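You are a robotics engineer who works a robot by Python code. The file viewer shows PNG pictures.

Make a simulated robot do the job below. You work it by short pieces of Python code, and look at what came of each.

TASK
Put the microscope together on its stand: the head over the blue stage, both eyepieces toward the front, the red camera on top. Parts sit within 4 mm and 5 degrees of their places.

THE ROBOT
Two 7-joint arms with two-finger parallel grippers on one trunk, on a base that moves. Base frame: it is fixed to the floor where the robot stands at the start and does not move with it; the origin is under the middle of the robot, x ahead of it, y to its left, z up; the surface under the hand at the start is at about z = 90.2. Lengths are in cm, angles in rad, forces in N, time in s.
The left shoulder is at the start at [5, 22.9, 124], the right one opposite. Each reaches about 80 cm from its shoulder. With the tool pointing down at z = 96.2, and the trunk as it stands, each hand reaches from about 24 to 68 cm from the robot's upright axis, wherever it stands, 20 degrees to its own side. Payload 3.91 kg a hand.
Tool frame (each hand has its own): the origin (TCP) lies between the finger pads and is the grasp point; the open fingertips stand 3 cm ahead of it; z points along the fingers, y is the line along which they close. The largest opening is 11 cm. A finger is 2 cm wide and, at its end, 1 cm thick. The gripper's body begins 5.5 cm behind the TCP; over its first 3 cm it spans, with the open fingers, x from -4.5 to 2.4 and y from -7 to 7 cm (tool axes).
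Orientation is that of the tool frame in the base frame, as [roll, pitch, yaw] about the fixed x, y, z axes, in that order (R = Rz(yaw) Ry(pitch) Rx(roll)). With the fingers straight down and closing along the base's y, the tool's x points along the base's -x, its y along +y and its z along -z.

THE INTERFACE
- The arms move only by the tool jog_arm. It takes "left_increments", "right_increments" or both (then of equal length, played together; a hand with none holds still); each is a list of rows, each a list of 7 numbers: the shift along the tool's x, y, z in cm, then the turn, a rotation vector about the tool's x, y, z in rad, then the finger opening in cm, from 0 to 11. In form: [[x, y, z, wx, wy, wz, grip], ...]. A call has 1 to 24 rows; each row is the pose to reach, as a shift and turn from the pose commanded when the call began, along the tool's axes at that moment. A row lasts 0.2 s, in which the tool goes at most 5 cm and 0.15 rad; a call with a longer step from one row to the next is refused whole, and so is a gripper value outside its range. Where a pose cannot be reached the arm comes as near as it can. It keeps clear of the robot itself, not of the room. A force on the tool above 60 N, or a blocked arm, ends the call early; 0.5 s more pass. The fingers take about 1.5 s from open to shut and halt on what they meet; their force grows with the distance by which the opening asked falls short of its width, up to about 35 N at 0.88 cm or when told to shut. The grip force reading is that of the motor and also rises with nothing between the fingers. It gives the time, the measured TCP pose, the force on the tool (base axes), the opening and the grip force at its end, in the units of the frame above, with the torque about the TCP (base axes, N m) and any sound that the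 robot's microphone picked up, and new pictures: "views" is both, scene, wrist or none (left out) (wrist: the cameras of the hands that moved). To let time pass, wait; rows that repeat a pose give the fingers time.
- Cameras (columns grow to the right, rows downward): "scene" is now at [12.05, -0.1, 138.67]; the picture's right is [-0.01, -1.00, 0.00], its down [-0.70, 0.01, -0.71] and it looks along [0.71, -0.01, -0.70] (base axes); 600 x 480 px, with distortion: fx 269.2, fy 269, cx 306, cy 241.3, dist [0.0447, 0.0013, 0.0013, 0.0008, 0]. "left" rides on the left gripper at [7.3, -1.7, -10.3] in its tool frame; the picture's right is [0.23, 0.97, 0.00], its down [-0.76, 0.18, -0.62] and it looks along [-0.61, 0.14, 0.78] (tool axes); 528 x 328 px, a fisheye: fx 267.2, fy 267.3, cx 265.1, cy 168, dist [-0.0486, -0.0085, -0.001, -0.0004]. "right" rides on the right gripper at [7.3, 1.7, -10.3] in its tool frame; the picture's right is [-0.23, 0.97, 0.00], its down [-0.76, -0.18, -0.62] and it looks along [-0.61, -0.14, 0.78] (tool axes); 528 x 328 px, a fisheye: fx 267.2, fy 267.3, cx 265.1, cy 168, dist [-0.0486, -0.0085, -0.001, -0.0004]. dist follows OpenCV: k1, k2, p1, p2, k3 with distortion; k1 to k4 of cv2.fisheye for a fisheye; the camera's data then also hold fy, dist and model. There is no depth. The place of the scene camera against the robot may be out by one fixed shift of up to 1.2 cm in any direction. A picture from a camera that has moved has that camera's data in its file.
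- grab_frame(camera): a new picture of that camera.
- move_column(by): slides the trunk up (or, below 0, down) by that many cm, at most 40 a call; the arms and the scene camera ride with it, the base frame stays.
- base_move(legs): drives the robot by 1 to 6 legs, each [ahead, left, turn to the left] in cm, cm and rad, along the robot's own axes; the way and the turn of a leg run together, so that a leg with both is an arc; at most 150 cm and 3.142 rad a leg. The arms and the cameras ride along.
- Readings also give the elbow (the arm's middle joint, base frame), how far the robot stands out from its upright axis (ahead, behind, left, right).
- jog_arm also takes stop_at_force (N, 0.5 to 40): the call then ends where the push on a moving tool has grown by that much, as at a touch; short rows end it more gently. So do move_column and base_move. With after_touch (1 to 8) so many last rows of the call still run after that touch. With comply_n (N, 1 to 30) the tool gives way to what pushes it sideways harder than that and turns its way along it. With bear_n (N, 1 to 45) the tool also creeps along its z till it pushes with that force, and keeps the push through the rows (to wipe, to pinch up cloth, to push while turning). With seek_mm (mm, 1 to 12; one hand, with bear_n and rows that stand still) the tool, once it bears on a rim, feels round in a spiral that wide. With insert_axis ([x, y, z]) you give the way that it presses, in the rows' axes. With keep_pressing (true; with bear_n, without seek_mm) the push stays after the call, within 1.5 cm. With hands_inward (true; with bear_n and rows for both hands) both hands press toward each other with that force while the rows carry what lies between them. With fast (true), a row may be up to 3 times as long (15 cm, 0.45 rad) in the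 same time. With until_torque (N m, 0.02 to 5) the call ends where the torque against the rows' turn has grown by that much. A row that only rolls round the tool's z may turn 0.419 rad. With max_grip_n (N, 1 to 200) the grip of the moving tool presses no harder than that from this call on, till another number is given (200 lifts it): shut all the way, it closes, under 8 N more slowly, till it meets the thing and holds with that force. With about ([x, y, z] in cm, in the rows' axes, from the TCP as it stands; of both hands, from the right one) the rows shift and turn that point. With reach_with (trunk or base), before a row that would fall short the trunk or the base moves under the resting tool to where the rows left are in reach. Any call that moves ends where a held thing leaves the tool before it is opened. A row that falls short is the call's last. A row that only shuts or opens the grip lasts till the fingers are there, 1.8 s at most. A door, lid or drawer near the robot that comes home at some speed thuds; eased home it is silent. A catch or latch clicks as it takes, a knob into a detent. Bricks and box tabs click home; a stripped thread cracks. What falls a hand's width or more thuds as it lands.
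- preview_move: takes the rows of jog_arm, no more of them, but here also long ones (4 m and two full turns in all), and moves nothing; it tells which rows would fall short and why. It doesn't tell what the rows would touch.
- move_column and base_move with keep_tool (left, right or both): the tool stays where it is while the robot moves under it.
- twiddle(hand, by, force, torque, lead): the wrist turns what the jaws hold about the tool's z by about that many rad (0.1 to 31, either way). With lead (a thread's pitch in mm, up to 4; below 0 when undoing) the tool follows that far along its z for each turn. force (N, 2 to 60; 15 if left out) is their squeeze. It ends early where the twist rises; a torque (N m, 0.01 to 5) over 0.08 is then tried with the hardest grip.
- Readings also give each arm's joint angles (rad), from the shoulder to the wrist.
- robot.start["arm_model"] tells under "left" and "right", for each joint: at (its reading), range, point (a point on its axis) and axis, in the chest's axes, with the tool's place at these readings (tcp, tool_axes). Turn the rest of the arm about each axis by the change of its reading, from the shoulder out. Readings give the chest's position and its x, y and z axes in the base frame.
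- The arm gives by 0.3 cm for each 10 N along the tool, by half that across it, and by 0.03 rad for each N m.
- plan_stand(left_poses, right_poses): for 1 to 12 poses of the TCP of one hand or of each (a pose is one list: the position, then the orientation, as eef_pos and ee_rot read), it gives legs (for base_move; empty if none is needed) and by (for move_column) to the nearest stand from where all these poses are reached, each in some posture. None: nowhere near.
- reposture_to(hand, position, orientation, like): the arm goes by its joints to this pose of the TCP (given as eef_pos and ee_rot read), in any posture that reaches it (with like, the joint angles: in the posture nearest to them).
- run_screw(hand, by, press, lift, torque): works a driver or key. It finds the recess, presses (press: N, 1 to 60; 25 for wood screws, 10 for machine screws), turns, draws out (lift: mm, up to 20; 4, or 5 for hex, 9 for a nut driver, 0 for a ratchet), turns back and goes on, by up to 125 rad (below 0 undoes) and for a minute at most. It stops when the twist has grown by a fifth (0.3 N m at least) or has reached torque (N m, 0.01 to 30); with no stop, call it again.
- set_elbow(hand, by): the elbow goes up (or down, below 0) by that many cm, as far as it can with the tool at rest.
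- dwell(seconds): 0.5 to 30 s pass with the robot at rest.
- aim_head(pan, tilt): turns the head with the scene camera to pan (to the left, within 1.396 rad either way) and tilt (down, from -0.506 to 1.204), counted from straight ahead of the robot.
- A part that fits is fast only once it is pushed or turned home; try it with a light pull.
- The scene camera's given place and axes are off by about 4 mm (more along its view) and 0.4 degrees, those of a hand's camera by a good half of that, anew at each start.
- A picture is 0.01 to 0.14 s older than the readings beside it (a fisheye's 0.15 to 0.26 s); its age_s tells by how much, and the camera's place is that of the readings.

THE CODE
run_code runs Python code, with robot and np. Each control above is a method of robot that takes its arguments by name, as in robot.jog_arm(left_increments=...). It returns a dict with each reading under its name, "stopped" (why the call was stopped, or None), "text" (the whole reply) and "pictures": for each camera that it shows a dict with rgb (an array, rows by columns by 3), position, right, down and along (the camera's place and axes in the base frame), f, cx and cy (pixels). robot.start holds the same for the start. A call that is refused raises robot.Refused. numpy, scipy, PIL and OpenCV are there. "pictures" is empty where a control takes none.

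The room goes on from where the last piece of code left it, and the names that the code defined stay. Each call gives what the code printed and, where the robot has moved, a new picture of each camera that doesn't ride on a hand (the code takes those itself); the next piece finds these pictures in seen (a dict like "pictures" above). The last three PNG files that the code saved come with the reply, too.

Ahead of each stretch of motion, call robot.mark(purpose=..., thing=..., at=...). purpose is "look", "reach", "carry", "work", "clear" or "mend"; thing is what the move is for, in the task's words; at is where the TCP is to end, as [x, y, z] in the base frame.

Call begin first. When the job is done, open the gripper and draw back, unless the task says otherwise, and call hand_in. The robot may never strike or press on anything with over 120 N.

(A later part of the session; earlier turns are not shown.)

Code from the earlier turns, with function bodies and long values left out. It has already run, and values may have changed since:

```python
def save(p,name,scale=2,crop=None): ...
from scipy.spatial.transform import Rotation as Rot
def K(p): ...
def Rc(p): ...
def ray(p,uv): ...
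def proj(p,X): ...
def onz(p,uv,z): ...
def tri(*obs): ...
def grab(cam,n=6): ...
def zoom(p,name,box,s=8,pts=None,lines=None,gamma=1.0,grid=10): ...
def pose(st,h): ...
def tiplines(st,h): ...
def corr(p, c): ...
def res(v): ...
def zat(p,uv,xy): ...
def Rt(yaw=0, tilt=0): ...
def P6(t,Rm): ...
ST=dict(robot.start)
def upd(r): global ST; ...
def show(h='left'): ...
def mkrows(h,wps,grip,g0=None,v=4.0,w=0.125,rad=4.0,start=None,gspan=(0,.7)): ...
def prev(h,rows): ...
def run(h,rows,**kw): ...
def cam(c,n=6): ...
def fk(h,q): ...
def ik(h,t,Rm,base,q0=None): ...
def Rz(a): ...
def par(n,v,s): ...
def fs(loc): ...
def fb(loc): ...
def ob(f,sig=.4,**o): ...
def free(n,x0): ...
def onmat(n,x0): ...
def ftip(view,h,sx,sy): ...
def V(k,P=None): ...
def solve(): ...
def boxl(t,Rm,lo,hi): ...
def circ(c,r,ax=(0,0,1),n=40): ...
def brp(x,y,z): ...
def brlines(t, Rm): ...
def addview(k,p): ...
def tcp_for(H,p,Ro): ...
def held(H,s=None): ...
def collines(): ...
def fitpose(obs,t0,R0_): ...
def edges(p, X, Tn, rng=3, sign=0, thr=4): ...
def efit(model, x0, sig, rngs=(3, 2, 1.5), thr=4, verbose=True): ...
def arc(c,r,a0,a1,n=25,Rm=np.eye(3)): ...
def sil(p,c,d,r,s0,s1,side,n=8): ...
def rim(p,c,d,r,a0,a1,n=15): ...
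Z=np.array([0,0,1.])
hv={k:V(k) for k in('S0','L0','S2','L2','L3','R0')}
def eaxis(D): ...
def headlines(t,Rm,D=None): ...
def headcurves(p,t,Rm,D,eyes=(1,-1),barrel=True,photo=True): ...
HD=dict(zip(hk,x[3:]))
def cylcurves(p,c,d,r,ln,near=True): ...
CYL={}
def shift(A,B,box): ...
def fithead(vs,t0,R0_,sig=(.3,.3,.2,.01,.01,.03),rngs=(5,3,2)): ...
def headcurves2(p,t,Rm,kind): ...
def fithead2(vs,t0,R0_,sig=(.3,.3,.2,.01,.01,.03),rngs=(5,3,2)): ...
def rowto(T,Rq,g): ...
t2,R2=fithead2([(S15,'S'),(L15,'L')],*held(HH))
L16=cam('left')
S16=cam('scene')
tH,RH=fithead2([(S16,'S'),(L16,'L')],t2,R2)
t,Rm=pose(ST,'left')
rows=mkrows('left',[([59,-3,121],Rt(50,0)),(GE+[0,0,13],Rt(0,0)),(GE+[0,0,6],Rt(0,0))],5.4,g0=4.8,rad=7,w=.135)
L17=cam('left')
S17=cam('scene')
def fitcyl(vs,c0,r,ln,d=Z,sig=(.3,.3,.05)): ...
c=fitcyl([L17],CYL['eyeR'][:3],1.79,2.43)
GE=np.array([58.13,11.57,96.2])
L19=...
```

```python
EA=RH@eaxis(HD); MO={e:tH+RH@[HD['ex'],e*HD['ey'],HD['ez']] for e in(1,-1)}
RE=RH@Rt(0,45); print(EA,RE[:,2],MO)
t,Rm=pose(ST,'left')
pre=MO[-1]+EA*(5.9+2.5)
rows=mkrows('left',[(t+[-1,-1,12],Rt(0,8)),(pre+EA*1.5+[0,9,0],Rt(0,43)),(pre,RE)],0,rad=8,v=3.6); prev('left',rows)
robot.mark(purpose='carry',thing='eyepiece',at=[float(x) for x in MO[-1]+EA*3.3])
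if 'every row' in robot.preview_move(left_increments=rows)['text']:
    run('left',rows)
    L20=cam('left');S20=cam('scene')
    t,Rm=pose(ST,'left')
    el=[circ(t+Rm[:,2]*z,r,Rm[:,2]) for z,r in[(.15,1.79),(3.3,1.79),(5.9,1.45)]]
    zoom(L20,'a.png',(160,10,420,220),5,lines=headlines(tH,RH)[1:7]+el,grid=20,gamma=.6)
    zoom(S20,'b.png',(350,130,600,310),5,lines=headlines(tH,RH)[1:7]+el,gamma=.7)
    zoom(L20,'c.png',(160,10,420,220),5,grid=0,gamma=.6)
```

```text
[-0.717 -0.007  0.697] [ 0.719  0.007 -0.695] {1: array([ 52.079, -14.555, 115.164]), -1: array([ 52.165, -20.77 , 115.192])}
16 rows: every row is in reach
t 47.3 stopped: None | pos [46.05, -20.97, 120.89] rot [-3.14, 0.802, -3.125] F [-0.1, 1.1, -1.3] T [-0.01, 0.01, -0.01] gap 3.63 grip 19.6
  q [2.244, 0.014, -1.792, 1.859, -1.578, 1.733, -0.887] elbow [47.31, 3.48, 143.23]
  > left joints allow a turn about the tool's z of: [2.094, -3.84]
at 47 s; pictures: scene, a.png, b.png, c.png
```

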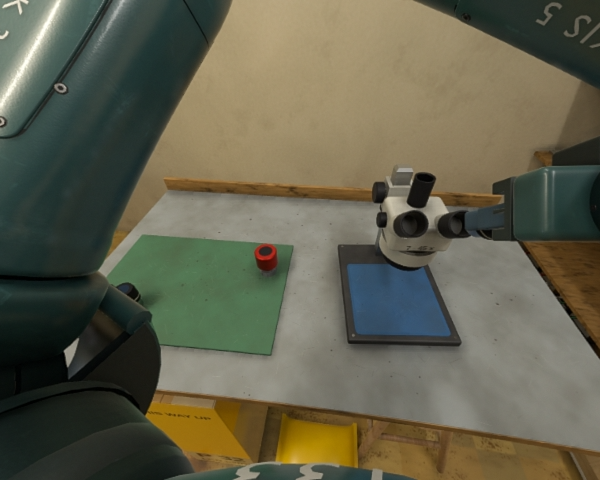

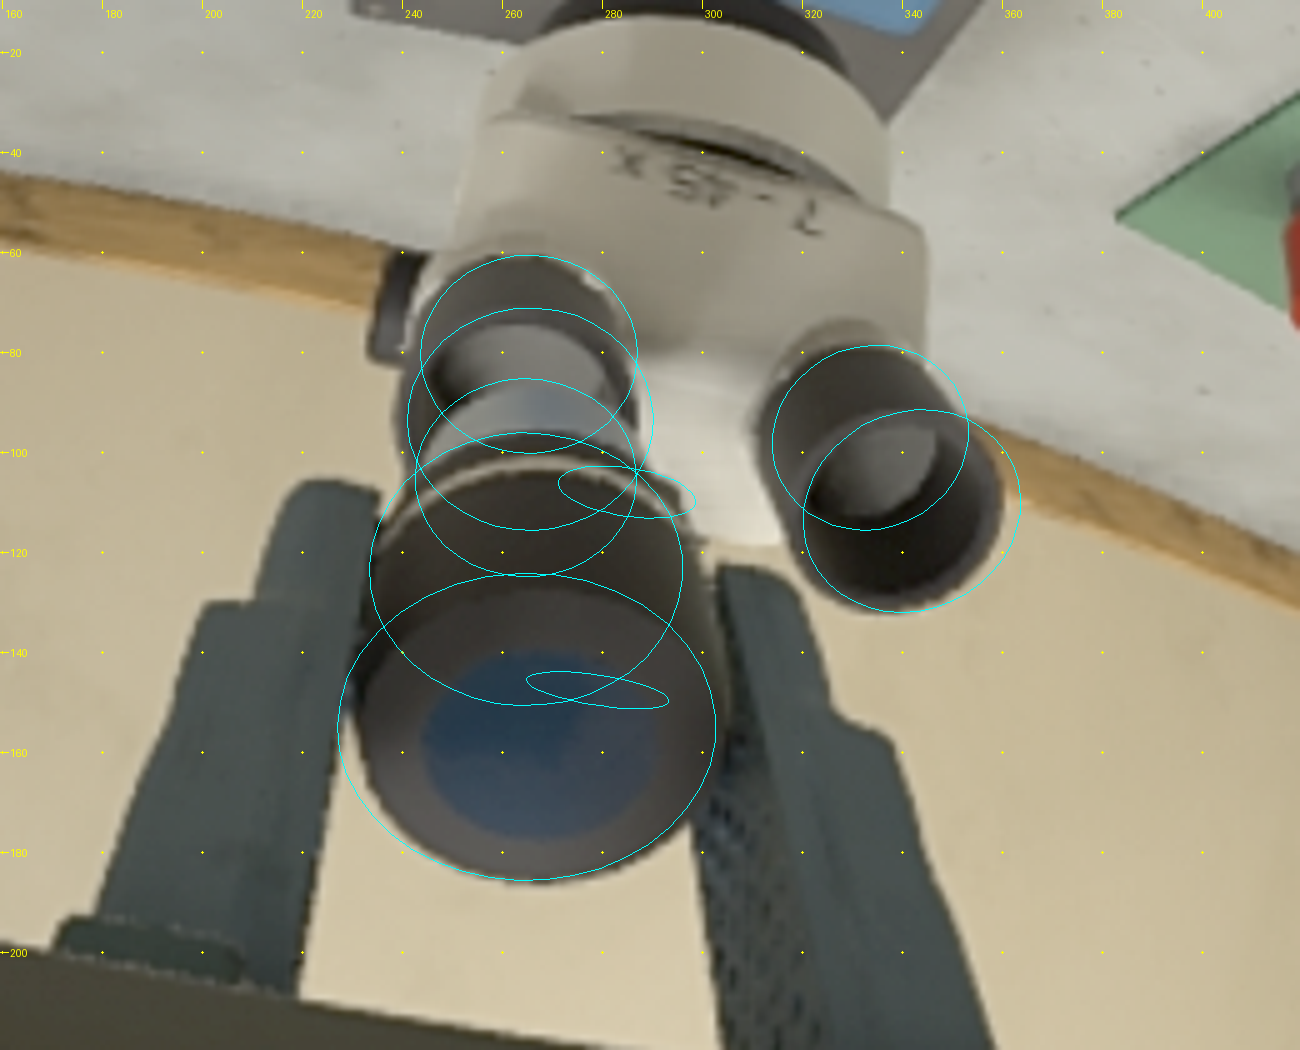

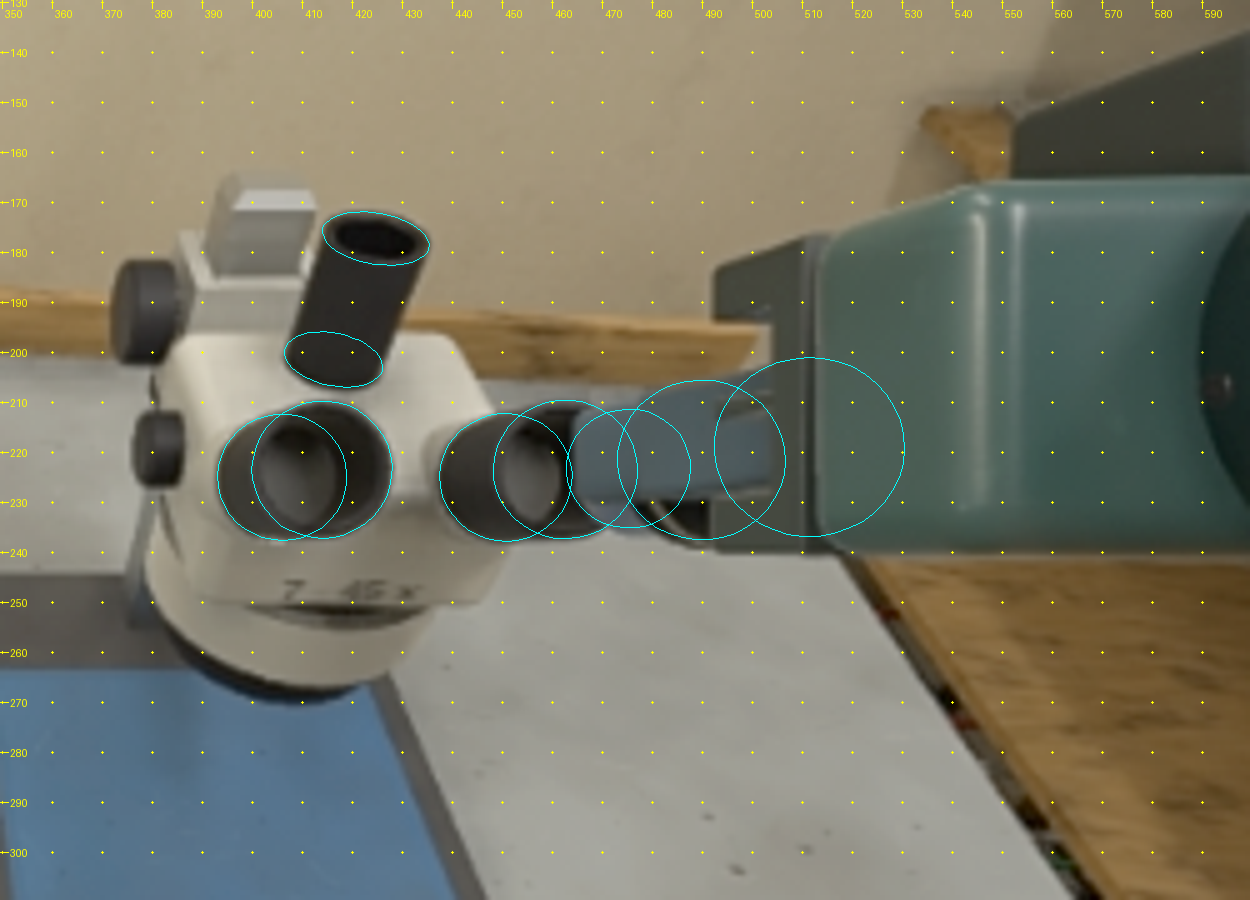

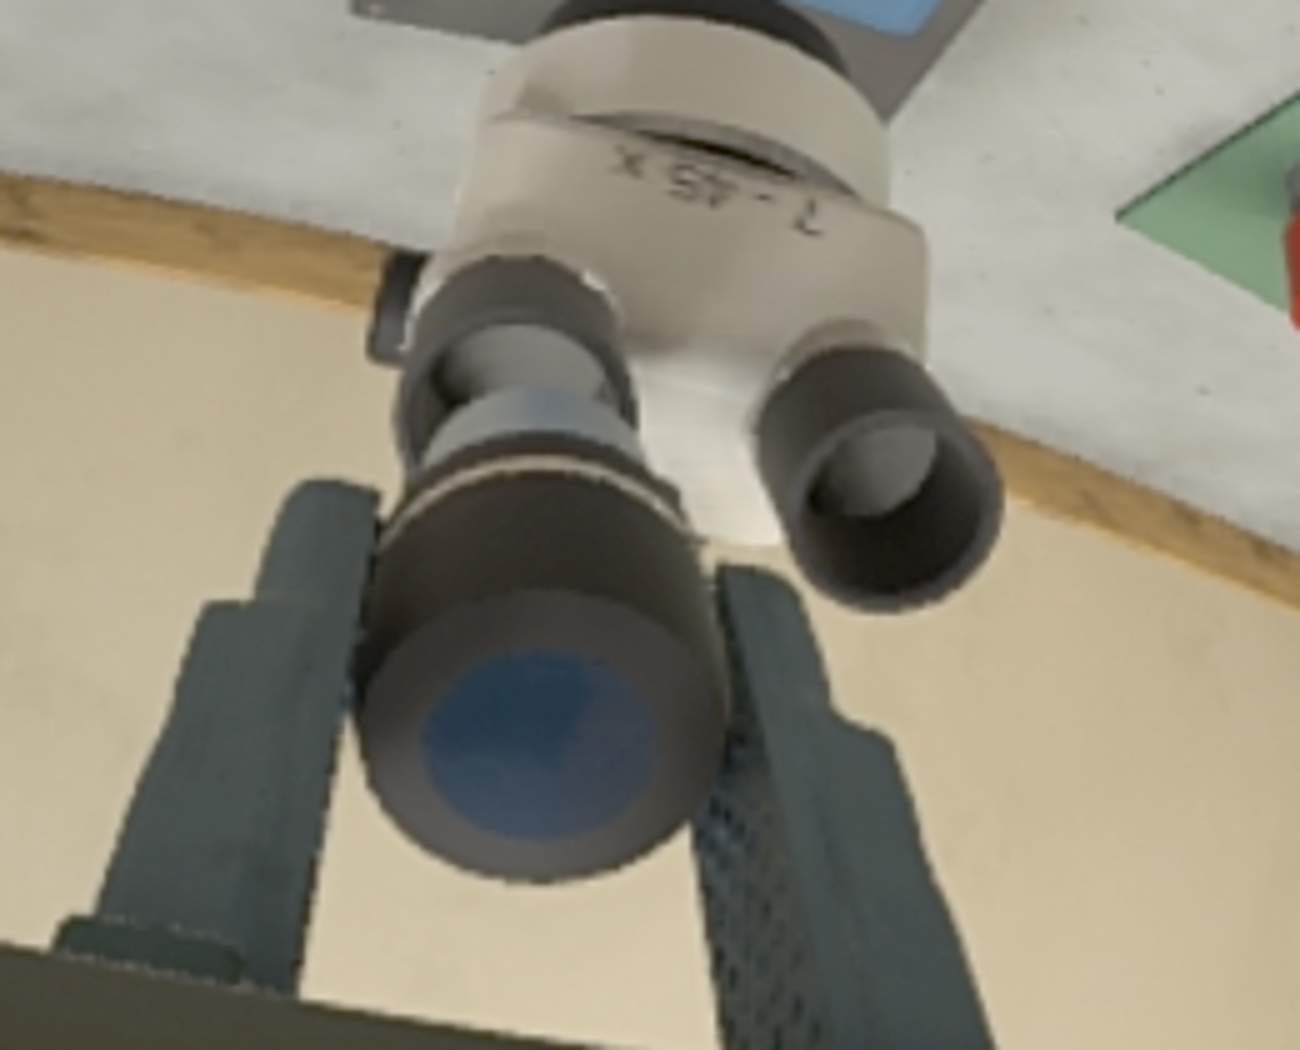

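```python
def eye_offset(Lp,e,others=True):
    t,Rm=pose(ST,'left'); z=Rm[:,2]
    def m(x):
        o=[];d=Rm@x
        for k in ((1,-1) if others else (e,)):
            c=MO[k]+d
            o+=[(Lp,sil(Lp,c,EA,HD['er'],-2.7,-.1,s,8)) for s in(1,-1)]+[(Lp,rim(Lp,c-HD['ln']*EA,EA,HD['er'],-70,70,20))]
            if k!=e:o+=[(Lp,rim(Lp,c,EA,HD['er'],100,260,30))]
        return o
    d=efit(m,[0,-.1,0],[.3,.3,.04],rngs=(3,2,1.5),thr=6)
    def m2(x):
        c=t+Rm@x
        return [(Lp,rim(Lp,c+3.15*z,-z,1.77,-50,50,20)),(Lp,rim(Lp,c,-z,1.76,125,235,25))]
    g=efit(m2,[0,.1,.15],[.3,.3,.03],rngs=(3,2,1.5),thr=6)
    mo=Rm.T@(MO[e]-t)+d; print('mouth in tool',mo,'eyepiece top in tool',g); return mo,g,Rm@d
mo,g,dw=eye_offset(L20,-1)
print('slip',shift(L19,L20,(240,135,295,182)))
t,Rm=pose(ST,'left'); print('angle err',Rot.from_matrix(Rm.T@RE).as_rotvec())
print('tube inner',efit(lambda x:[(S17,rim(S17,MO[k],EA,x[0],-40,40,20)) for k in(1,-1)]+[(L20,rim(L20,MO[k]+dw,EA,x[0],-40,40,20)) for k in(1,-1)],[1.55],[.2],rngs=(2,1.5)))
```

```text
fit [-0.077 -0.283 -0.019] n 97 median res 0.25
fit [-0.066  0.154  0.164] n 27 median res 0.22
mouth in tool [-0.235 -0.172  8.339] eyepiece top in tool [-0.066  0.154  0.164]
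Traceback (most recent call last):
  File "code40", line 18, in <module>
    print('slip',shift(L19,L20,(240,135,295,182)))
                 ~~~~~^^^^^^^^^^^^^^^^^^^^^^^^^^^
  File "code28", line 5, in shift
    cc,W=cv2.findTransformECC(a[y0:y1,x0:x1].copy(),b,W,cv2.MOTION_TRANSLATION,(3,100,1e-5),None,1); return np.round(W[:,2]-[x0,y0],2)
         ~~~~~~~~~~~~~~~~~~~~^^^^^^^^^^^^^^^^^^^^^^^^^^^^^^^^^^^^^^^^^^^^^^^^^^^^^^^^^^^^^^^^^^^^^^
cv2.error: OpenCV(4.12.0) /io/opencv/modules/video/src/ecc.cpp:589: error: (-7:Iterations do not converge) The algorithm stopped before its convergence. The correlation is going to be minimized. Images may be uncorrelated or non-overlapped in function 'findTransformECC'
at 47 s; pictures: none, as the robot has not moved
```

```python
t,Rm=pose(ST,'left'); w=Rot.from_matrix(Rm.T@RE).as_rotvec(); print('angle err',w)
print('tube inner',efit(lambda x:[(S17,rim(S17,MO[k],EA,x[0],-40,40,20)) for k in(1,-1)]+[(L20,rim(L20,MO[k]+dw,EA,x[0],-40,40,20)) for k in(1,-1)],[1.55],[.2],rngs=(2,1.5)))
run('left',[[-.12,-.2,.6,0,0,0,0],[-.18,-.3,1.3,0,0,0,0],[-.18,-.3,1.8,0,0,0,0]])
L21=cam('left');S21=cam('scene')
mo,g,dw=eye_offset(L21,-1)
zoom(L21,'a.png',(200,30,380,200),6,grid=0,gamma=.6)
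t,Rm=pose(ST,'left')
zoom(S21,'b.png',(420,190,520,260),12,lines=headlines(tH,RH)[1:7]+tiplines(ST,'left'),gamma=.6)
```

```text
angle err [ 0.004 -0.    -0.001]
fit [1.568] n 76 median res 0.25
tube inner [1.568]
t 48.3 stopped: None | pos [47.48, -21.13, 119.79] rot [-3.139, 0.8, -3.124] F [0.2, -0.7, -0.5] T [0.02, 0.02, -0.01] gap 3.63 grip 19.7
  q [2.217, 0.024, -1.827, 1.85, -1.618, 1.707, -0.899] elbow [48.15, 3.33, 142.26]
  > left joints allow a turn about the tool's z of: [2.094, -3.84]
fit [-0.042  0.048 -0.006] n 99 median res 0.26
fit [-0.104  0.092  0.236] n 43 median res 0.34
mouth in tool [-0.012  0.342  6.561] eyepiece top in tool [-0.104  0.092  0.236]
at 48 s; pictures: scene, a.png, b.png
```

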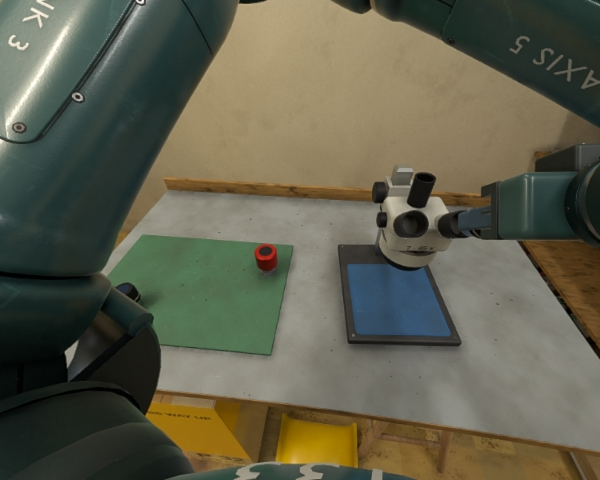

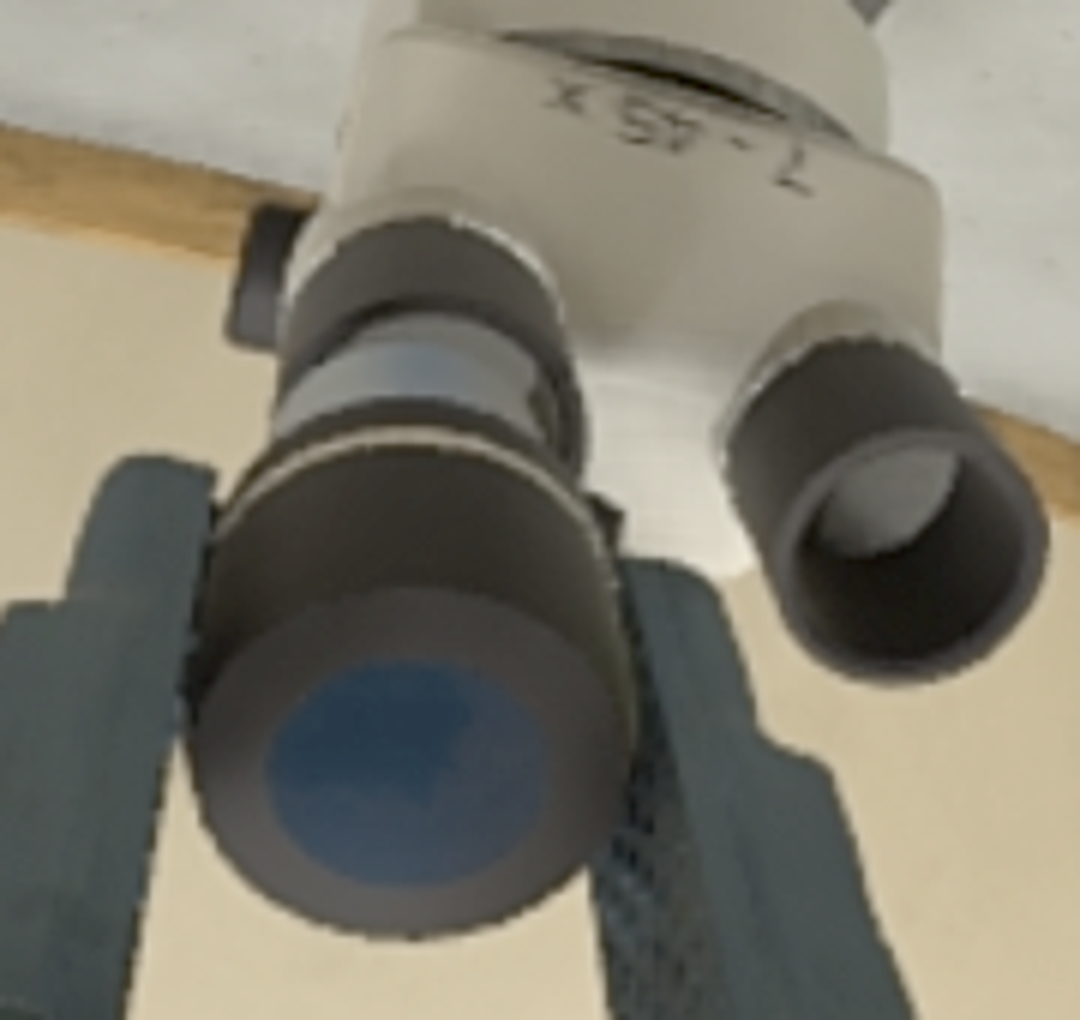

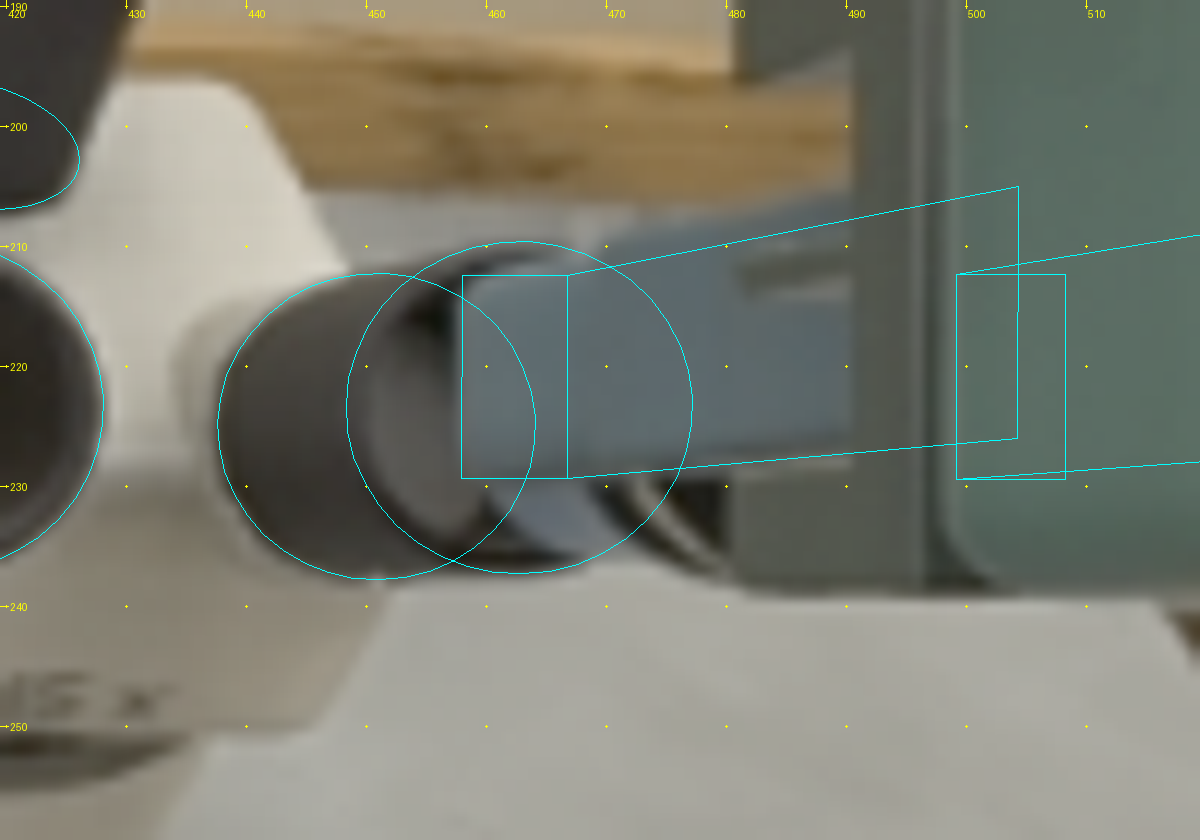

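```python
zs=[.2,.45,.7,1.0,1.4,1.8,2.2,2.6,2.9,3.1,3.25,3.4,3.55,3.7]
run('left',[[.05,.24,z,0,0,0,0] for z in zs],stop_at_force=4)
L22=cam('left');S22=cam('scene')
t,Rm=pose(ST,'left'); print('mouth in tool (readings)',Rm.T@(MO[-1]-t))
zoom(L22,'a.png',(200,30,400,220),5,grid=0,gamma=.6)
zoom(S22,'b.png',(360,160,520,280),7,lines=headlines(tH,RH)[1:7],gamma=.6)
```

```text
t 50.1 stopped: stopped in row 6 (left hand): the force on the tool changed by as much as was asked; the commanded pose now lies on the row's line, as far along as the tool got | pos [48.28, -20.93, 118.98] rot [-3.137, 0.8, -3.124] F [-1.0, 0.6, -1.5] T [0.02, 0.01, 0.0] gap 3.63 grip 19.3
  q [2.201, 0.037, -1.848, 1.861, -1.641, 1.691, -0.895] elbow [48.5, 3.62, 141.83]
  > left joints allow a turn about the tool's z of: [2.094, -3.84]
  > stopped in row 6 (left hand): the force on the tool changed by as much as was asked; the commanded pose now lies on the row's line, as far along as the tool got
mouth in tool (readings) [0.009 0.116 5.427]
at 50 s; pictures: scene, a.png, b.png
```

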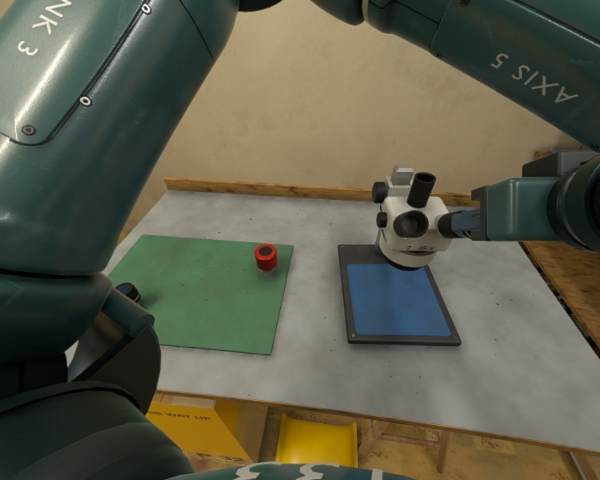

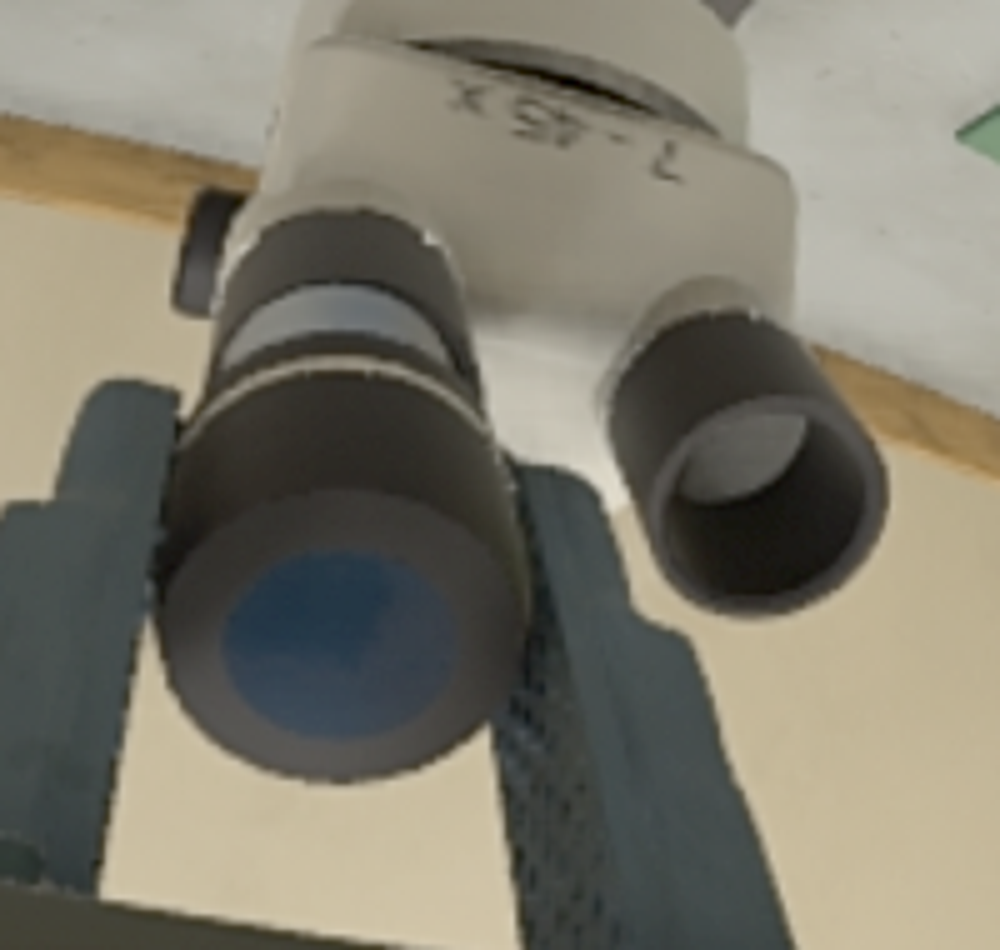

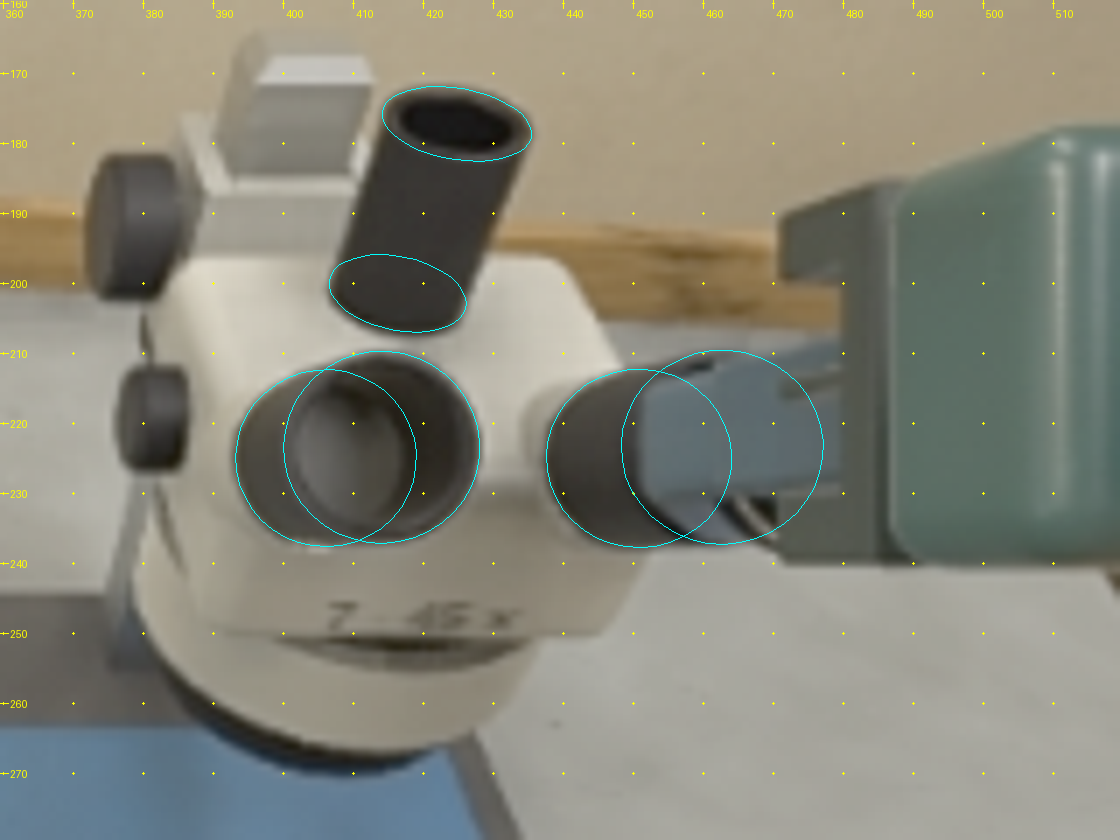

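```python
mo,g,dw=eye_offset(L22,-1)
def Ftool(w=.7):
    t,Rm=pose(ST,'left'); print('F tool',Rm.T@(np.array(ST['left_contact_force'])+[0,0,w]),'T tool',Rm.T@np.array(ST['left_ft_torque']))
Ftool()
t,Rm=pose(ST,'left');z=Rm[:,2]
for Lp in (L19,L20,L21,L22):
    t,Rm=pose(Lp['st'],'left');z=Rm[:,2]
    efit(lambda x:[(Lp,rim(Lp,t+Rm@[x[0],x[1],3.3],-z,1.77,-50,50,25))],[0,.1],[.3,.3],rngs=(2,1.5),thr=6)
```

```text
fit [ 0.014 -0.048 -0.049] n 101 median res 0.36
fit [-0.017 -0.009  0.237] n 44 median res 0.32
mouth in tool [0.023 0.069 5.378] eyepiece top in tool [-0.017 -0.009  0.237]
F tool [ 1.263  0.617 -0.155] T tool [-0.014  0.01   0.014]
fit [-0.173  0.115] n 22 median res 0.28
fit [0.089 0.125] n 24 median res 0.11
fit [-0.138  0.093] n 24 median res 0.3
fit [-0.024  0.065] n 21 median res 0.29
at 50 s; pictures: none, as the robot has not moved
```

```python
zs=[.3,.7,1.1,1.5,1.8,2.0,2.15,2.3,2.45,2.6]
run('left',[[.06,.06,z,0,0,0,0] for z in zs],stop_at_force=6)
L23=cam('left');S23=cam('scene'); Ftool()
t,Rm=pose(ST,'left'); print('mouth in tool (readings)',Rm.T@(MO[-1]-t))
zoom(L23,'a.png',(200,30,400,220),5,grid=0,gamma=.6)
zoom(S23,'b.png',(360,160,520,280),7,lines=headlines(tH,RH)[1:7],gamma=.6)
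```

```text
t 51.2 stopped: stopped in row 3 (left hand): the force on the tool changed by as much as was asked; the commanded pose now lies on the row's line, as far along as the tool got | pos [48.5, -20.95, 118.89] rot [-3.133, 0.805, -3.124] F [-0.3, 1.3, -0.6] T [0.05, -0.02, 0.02] gap 3.61 grip 19.4
  q [2.201, 0.042, -1.85, 1.866, -1.646, 1.688, -0.894] elbow [48.74, 3.84, 141.85]
  > left joints allow a turn about the tool's z of: [2.094, -3.84]
  > stopped in row 3 (left hand): the force on the tool changed by as much as was asked; the commanded pose now lies on the row's line, as far along as the tool got
F tool [ 0.12   1.303 -0.28 ] T tool [-0.049 -0.021  0.022]
mouth in tool (readings) [0.124 0.16  5.205]
at 51 s; pictures: scene, a.png, b.png
```

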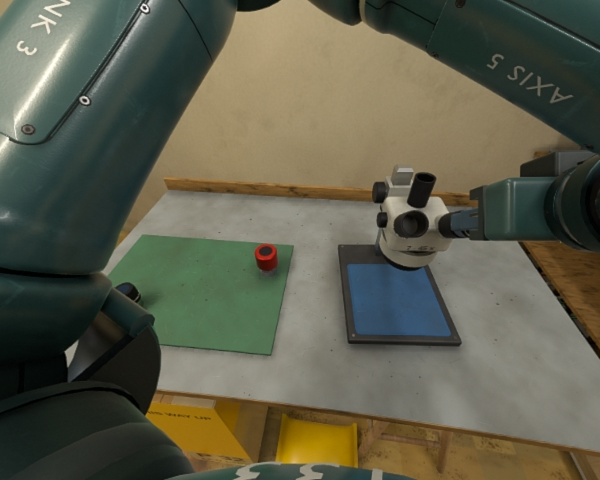

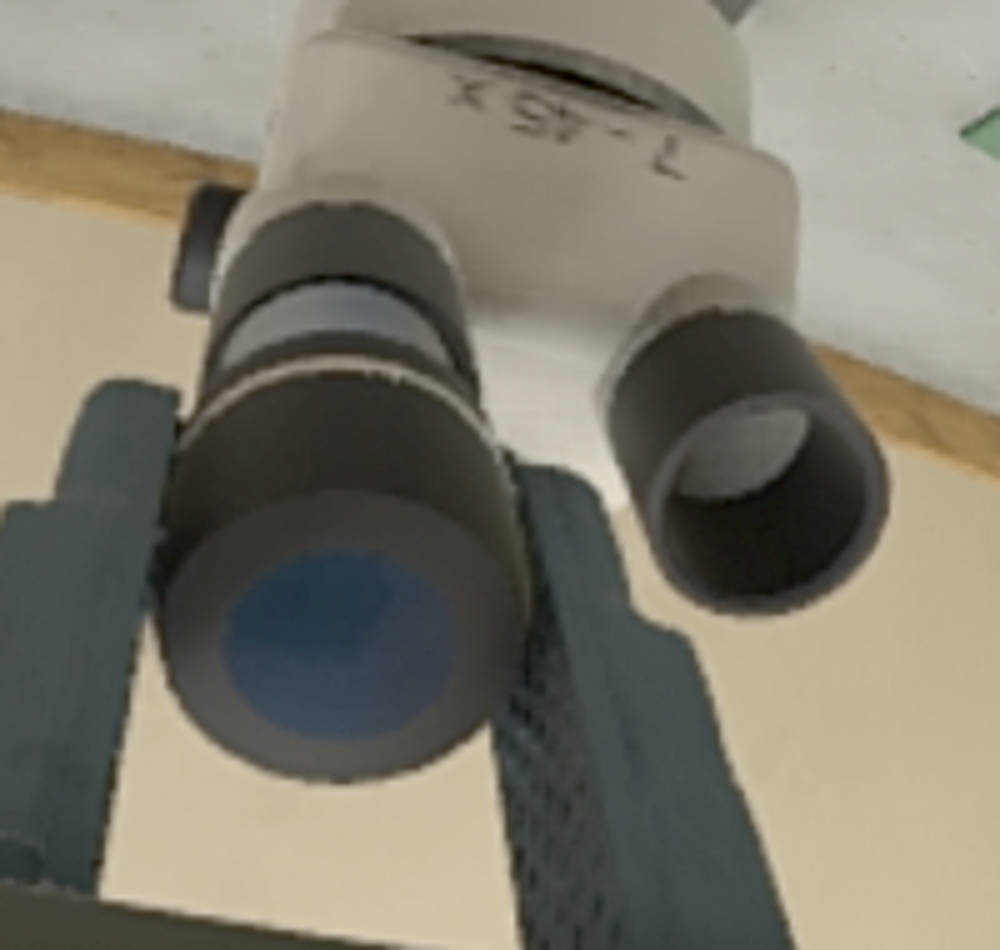

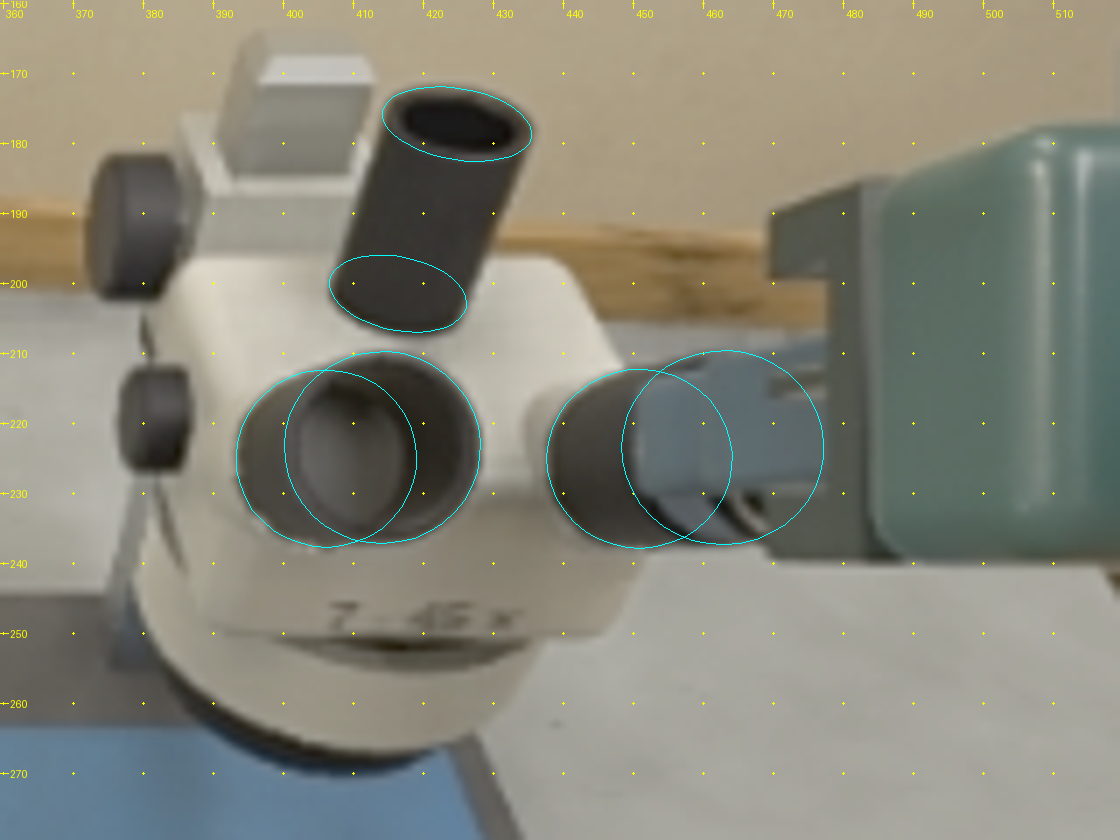

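```python
robot.mark(purpose='work',thing='eyepiece',at=[float(x) for x in MO[-1]+EA*3.3])
run('left',[[0,0,0,0,0,0,0]]*9,bear_n=6,comply_n=2)
L24=cam('left');S24=cam('scene'); Ftool()
t,Rm=pose(ST,'left'); print('mouth in tool (readings)',Rm.T@(MO[-1]-t))
zoom(L24,'a.png',(200,30,400,220),5,grid=0,gamma=.6)
zoom(S24,'b.png',(360,160,520,280),7,lines=headlines(tH,RH)[1:7],gamma=.6)
```

```text
t 53.3 stopped: None | pos [48.45, -20.98, 118.78] rot [-3.131, 0.805, -3.123] F [-2.5, 0.9, 4.6] T [0.04, 0.0, 0.01] gap 3.61 grip 19.1
  q [2.201, 0.047, -1.854, 1.869, -1.653, 1.686, -0.895] elbow [48.97, 3.88, 141.93]
  > left joints allow a turn about the tool's z of: [2.094, -3.84]
F tool [-2.1    0.888 -5.473] T tool [-0.035 -0.001  0.022]
mouth in tool (readings) [0.009 0.195 5.165]
at 53 s; pictures: scene, a.png, b.png
```

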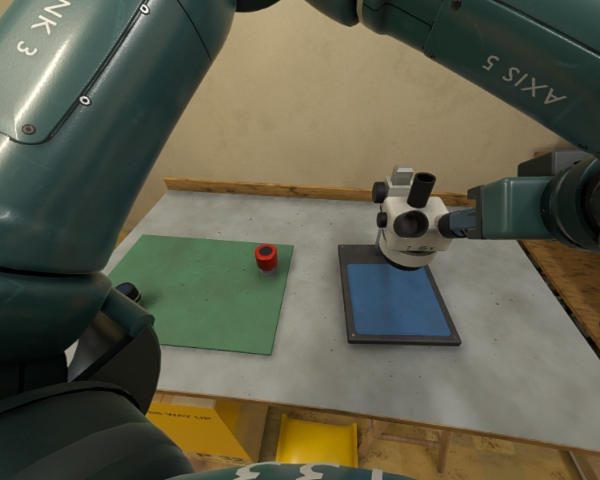

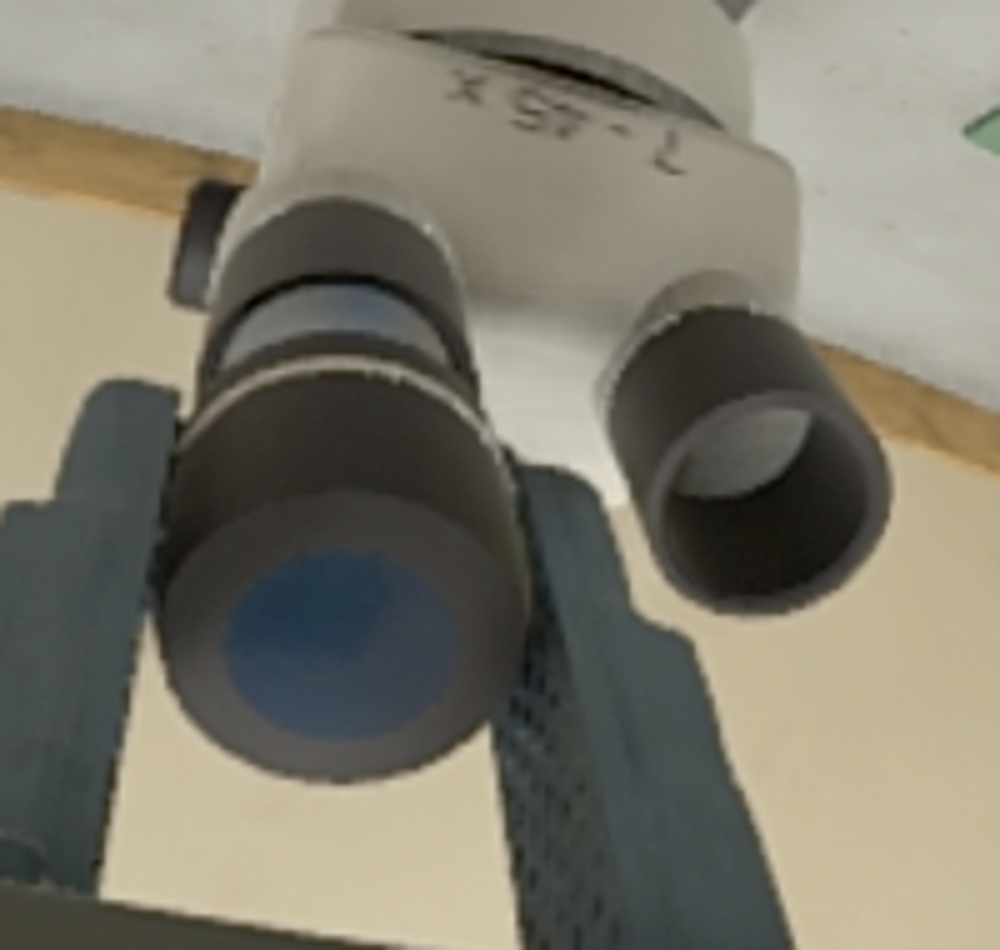

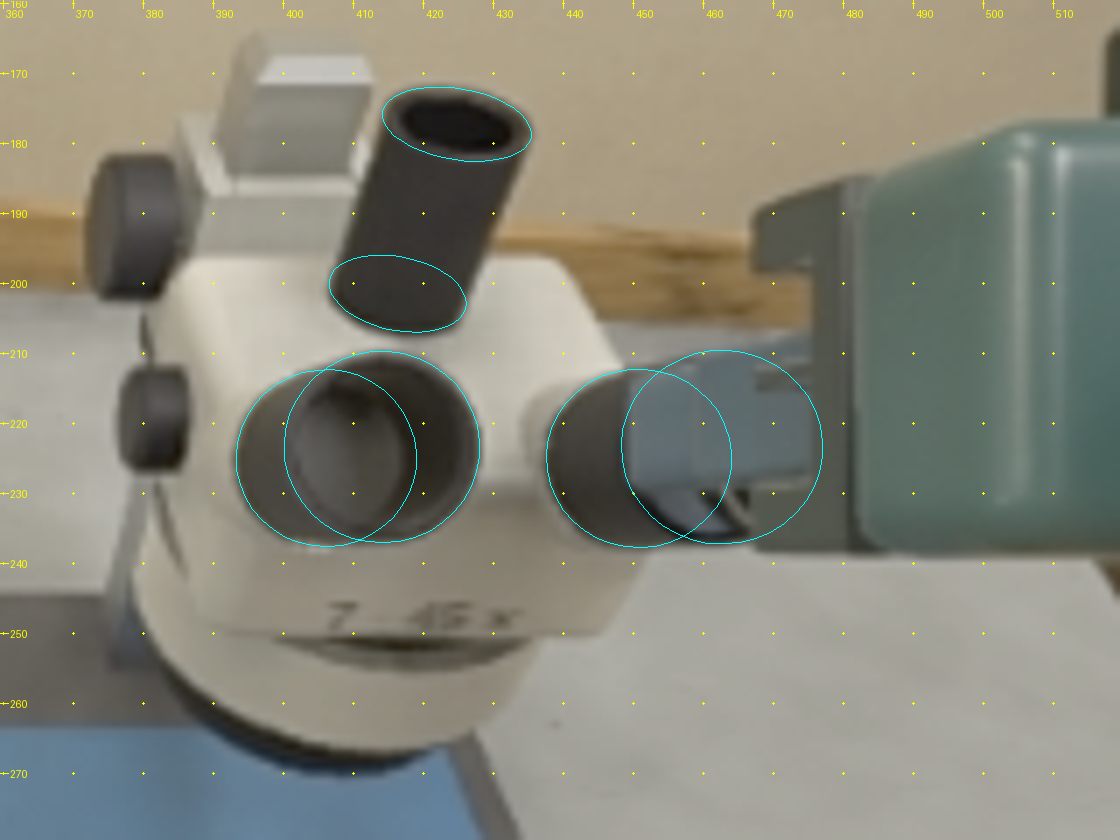

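```python
S24=cam('scene',16);L24=cam('left',16)
t,Rm=pose(ST,'left');z=Rm[:,2]
ax=[circ(MO[-1]+EA*s,r,EA) for s,r in[(0,1.82),(0,1.5),(1.9,1.5),(1.9,1.79)]]
zoom(S24,'a.png',(430,200,490,250),20,gamma=.6,lines=ax)
zoom(S24,'b.png',(430,200,490,250),20,gamma=.6)
zoom(L24,'c.png',(225,60,315,130),14,gamma=.55,lines=ax)
mo,g,dw=eye_offset(L24,-1)
```

```text
fit [-0.058 -0.031  0.011] n 102 median res 0.31
fit [-0.184  0.216  0.191] n 35 median res 0.19
mouth in tool [-0.049  0.165  5.176] eyepiece top in tool [-0.184  0.216  0.191]
at 53 s; pictures: a.png, b.png, c.png
```

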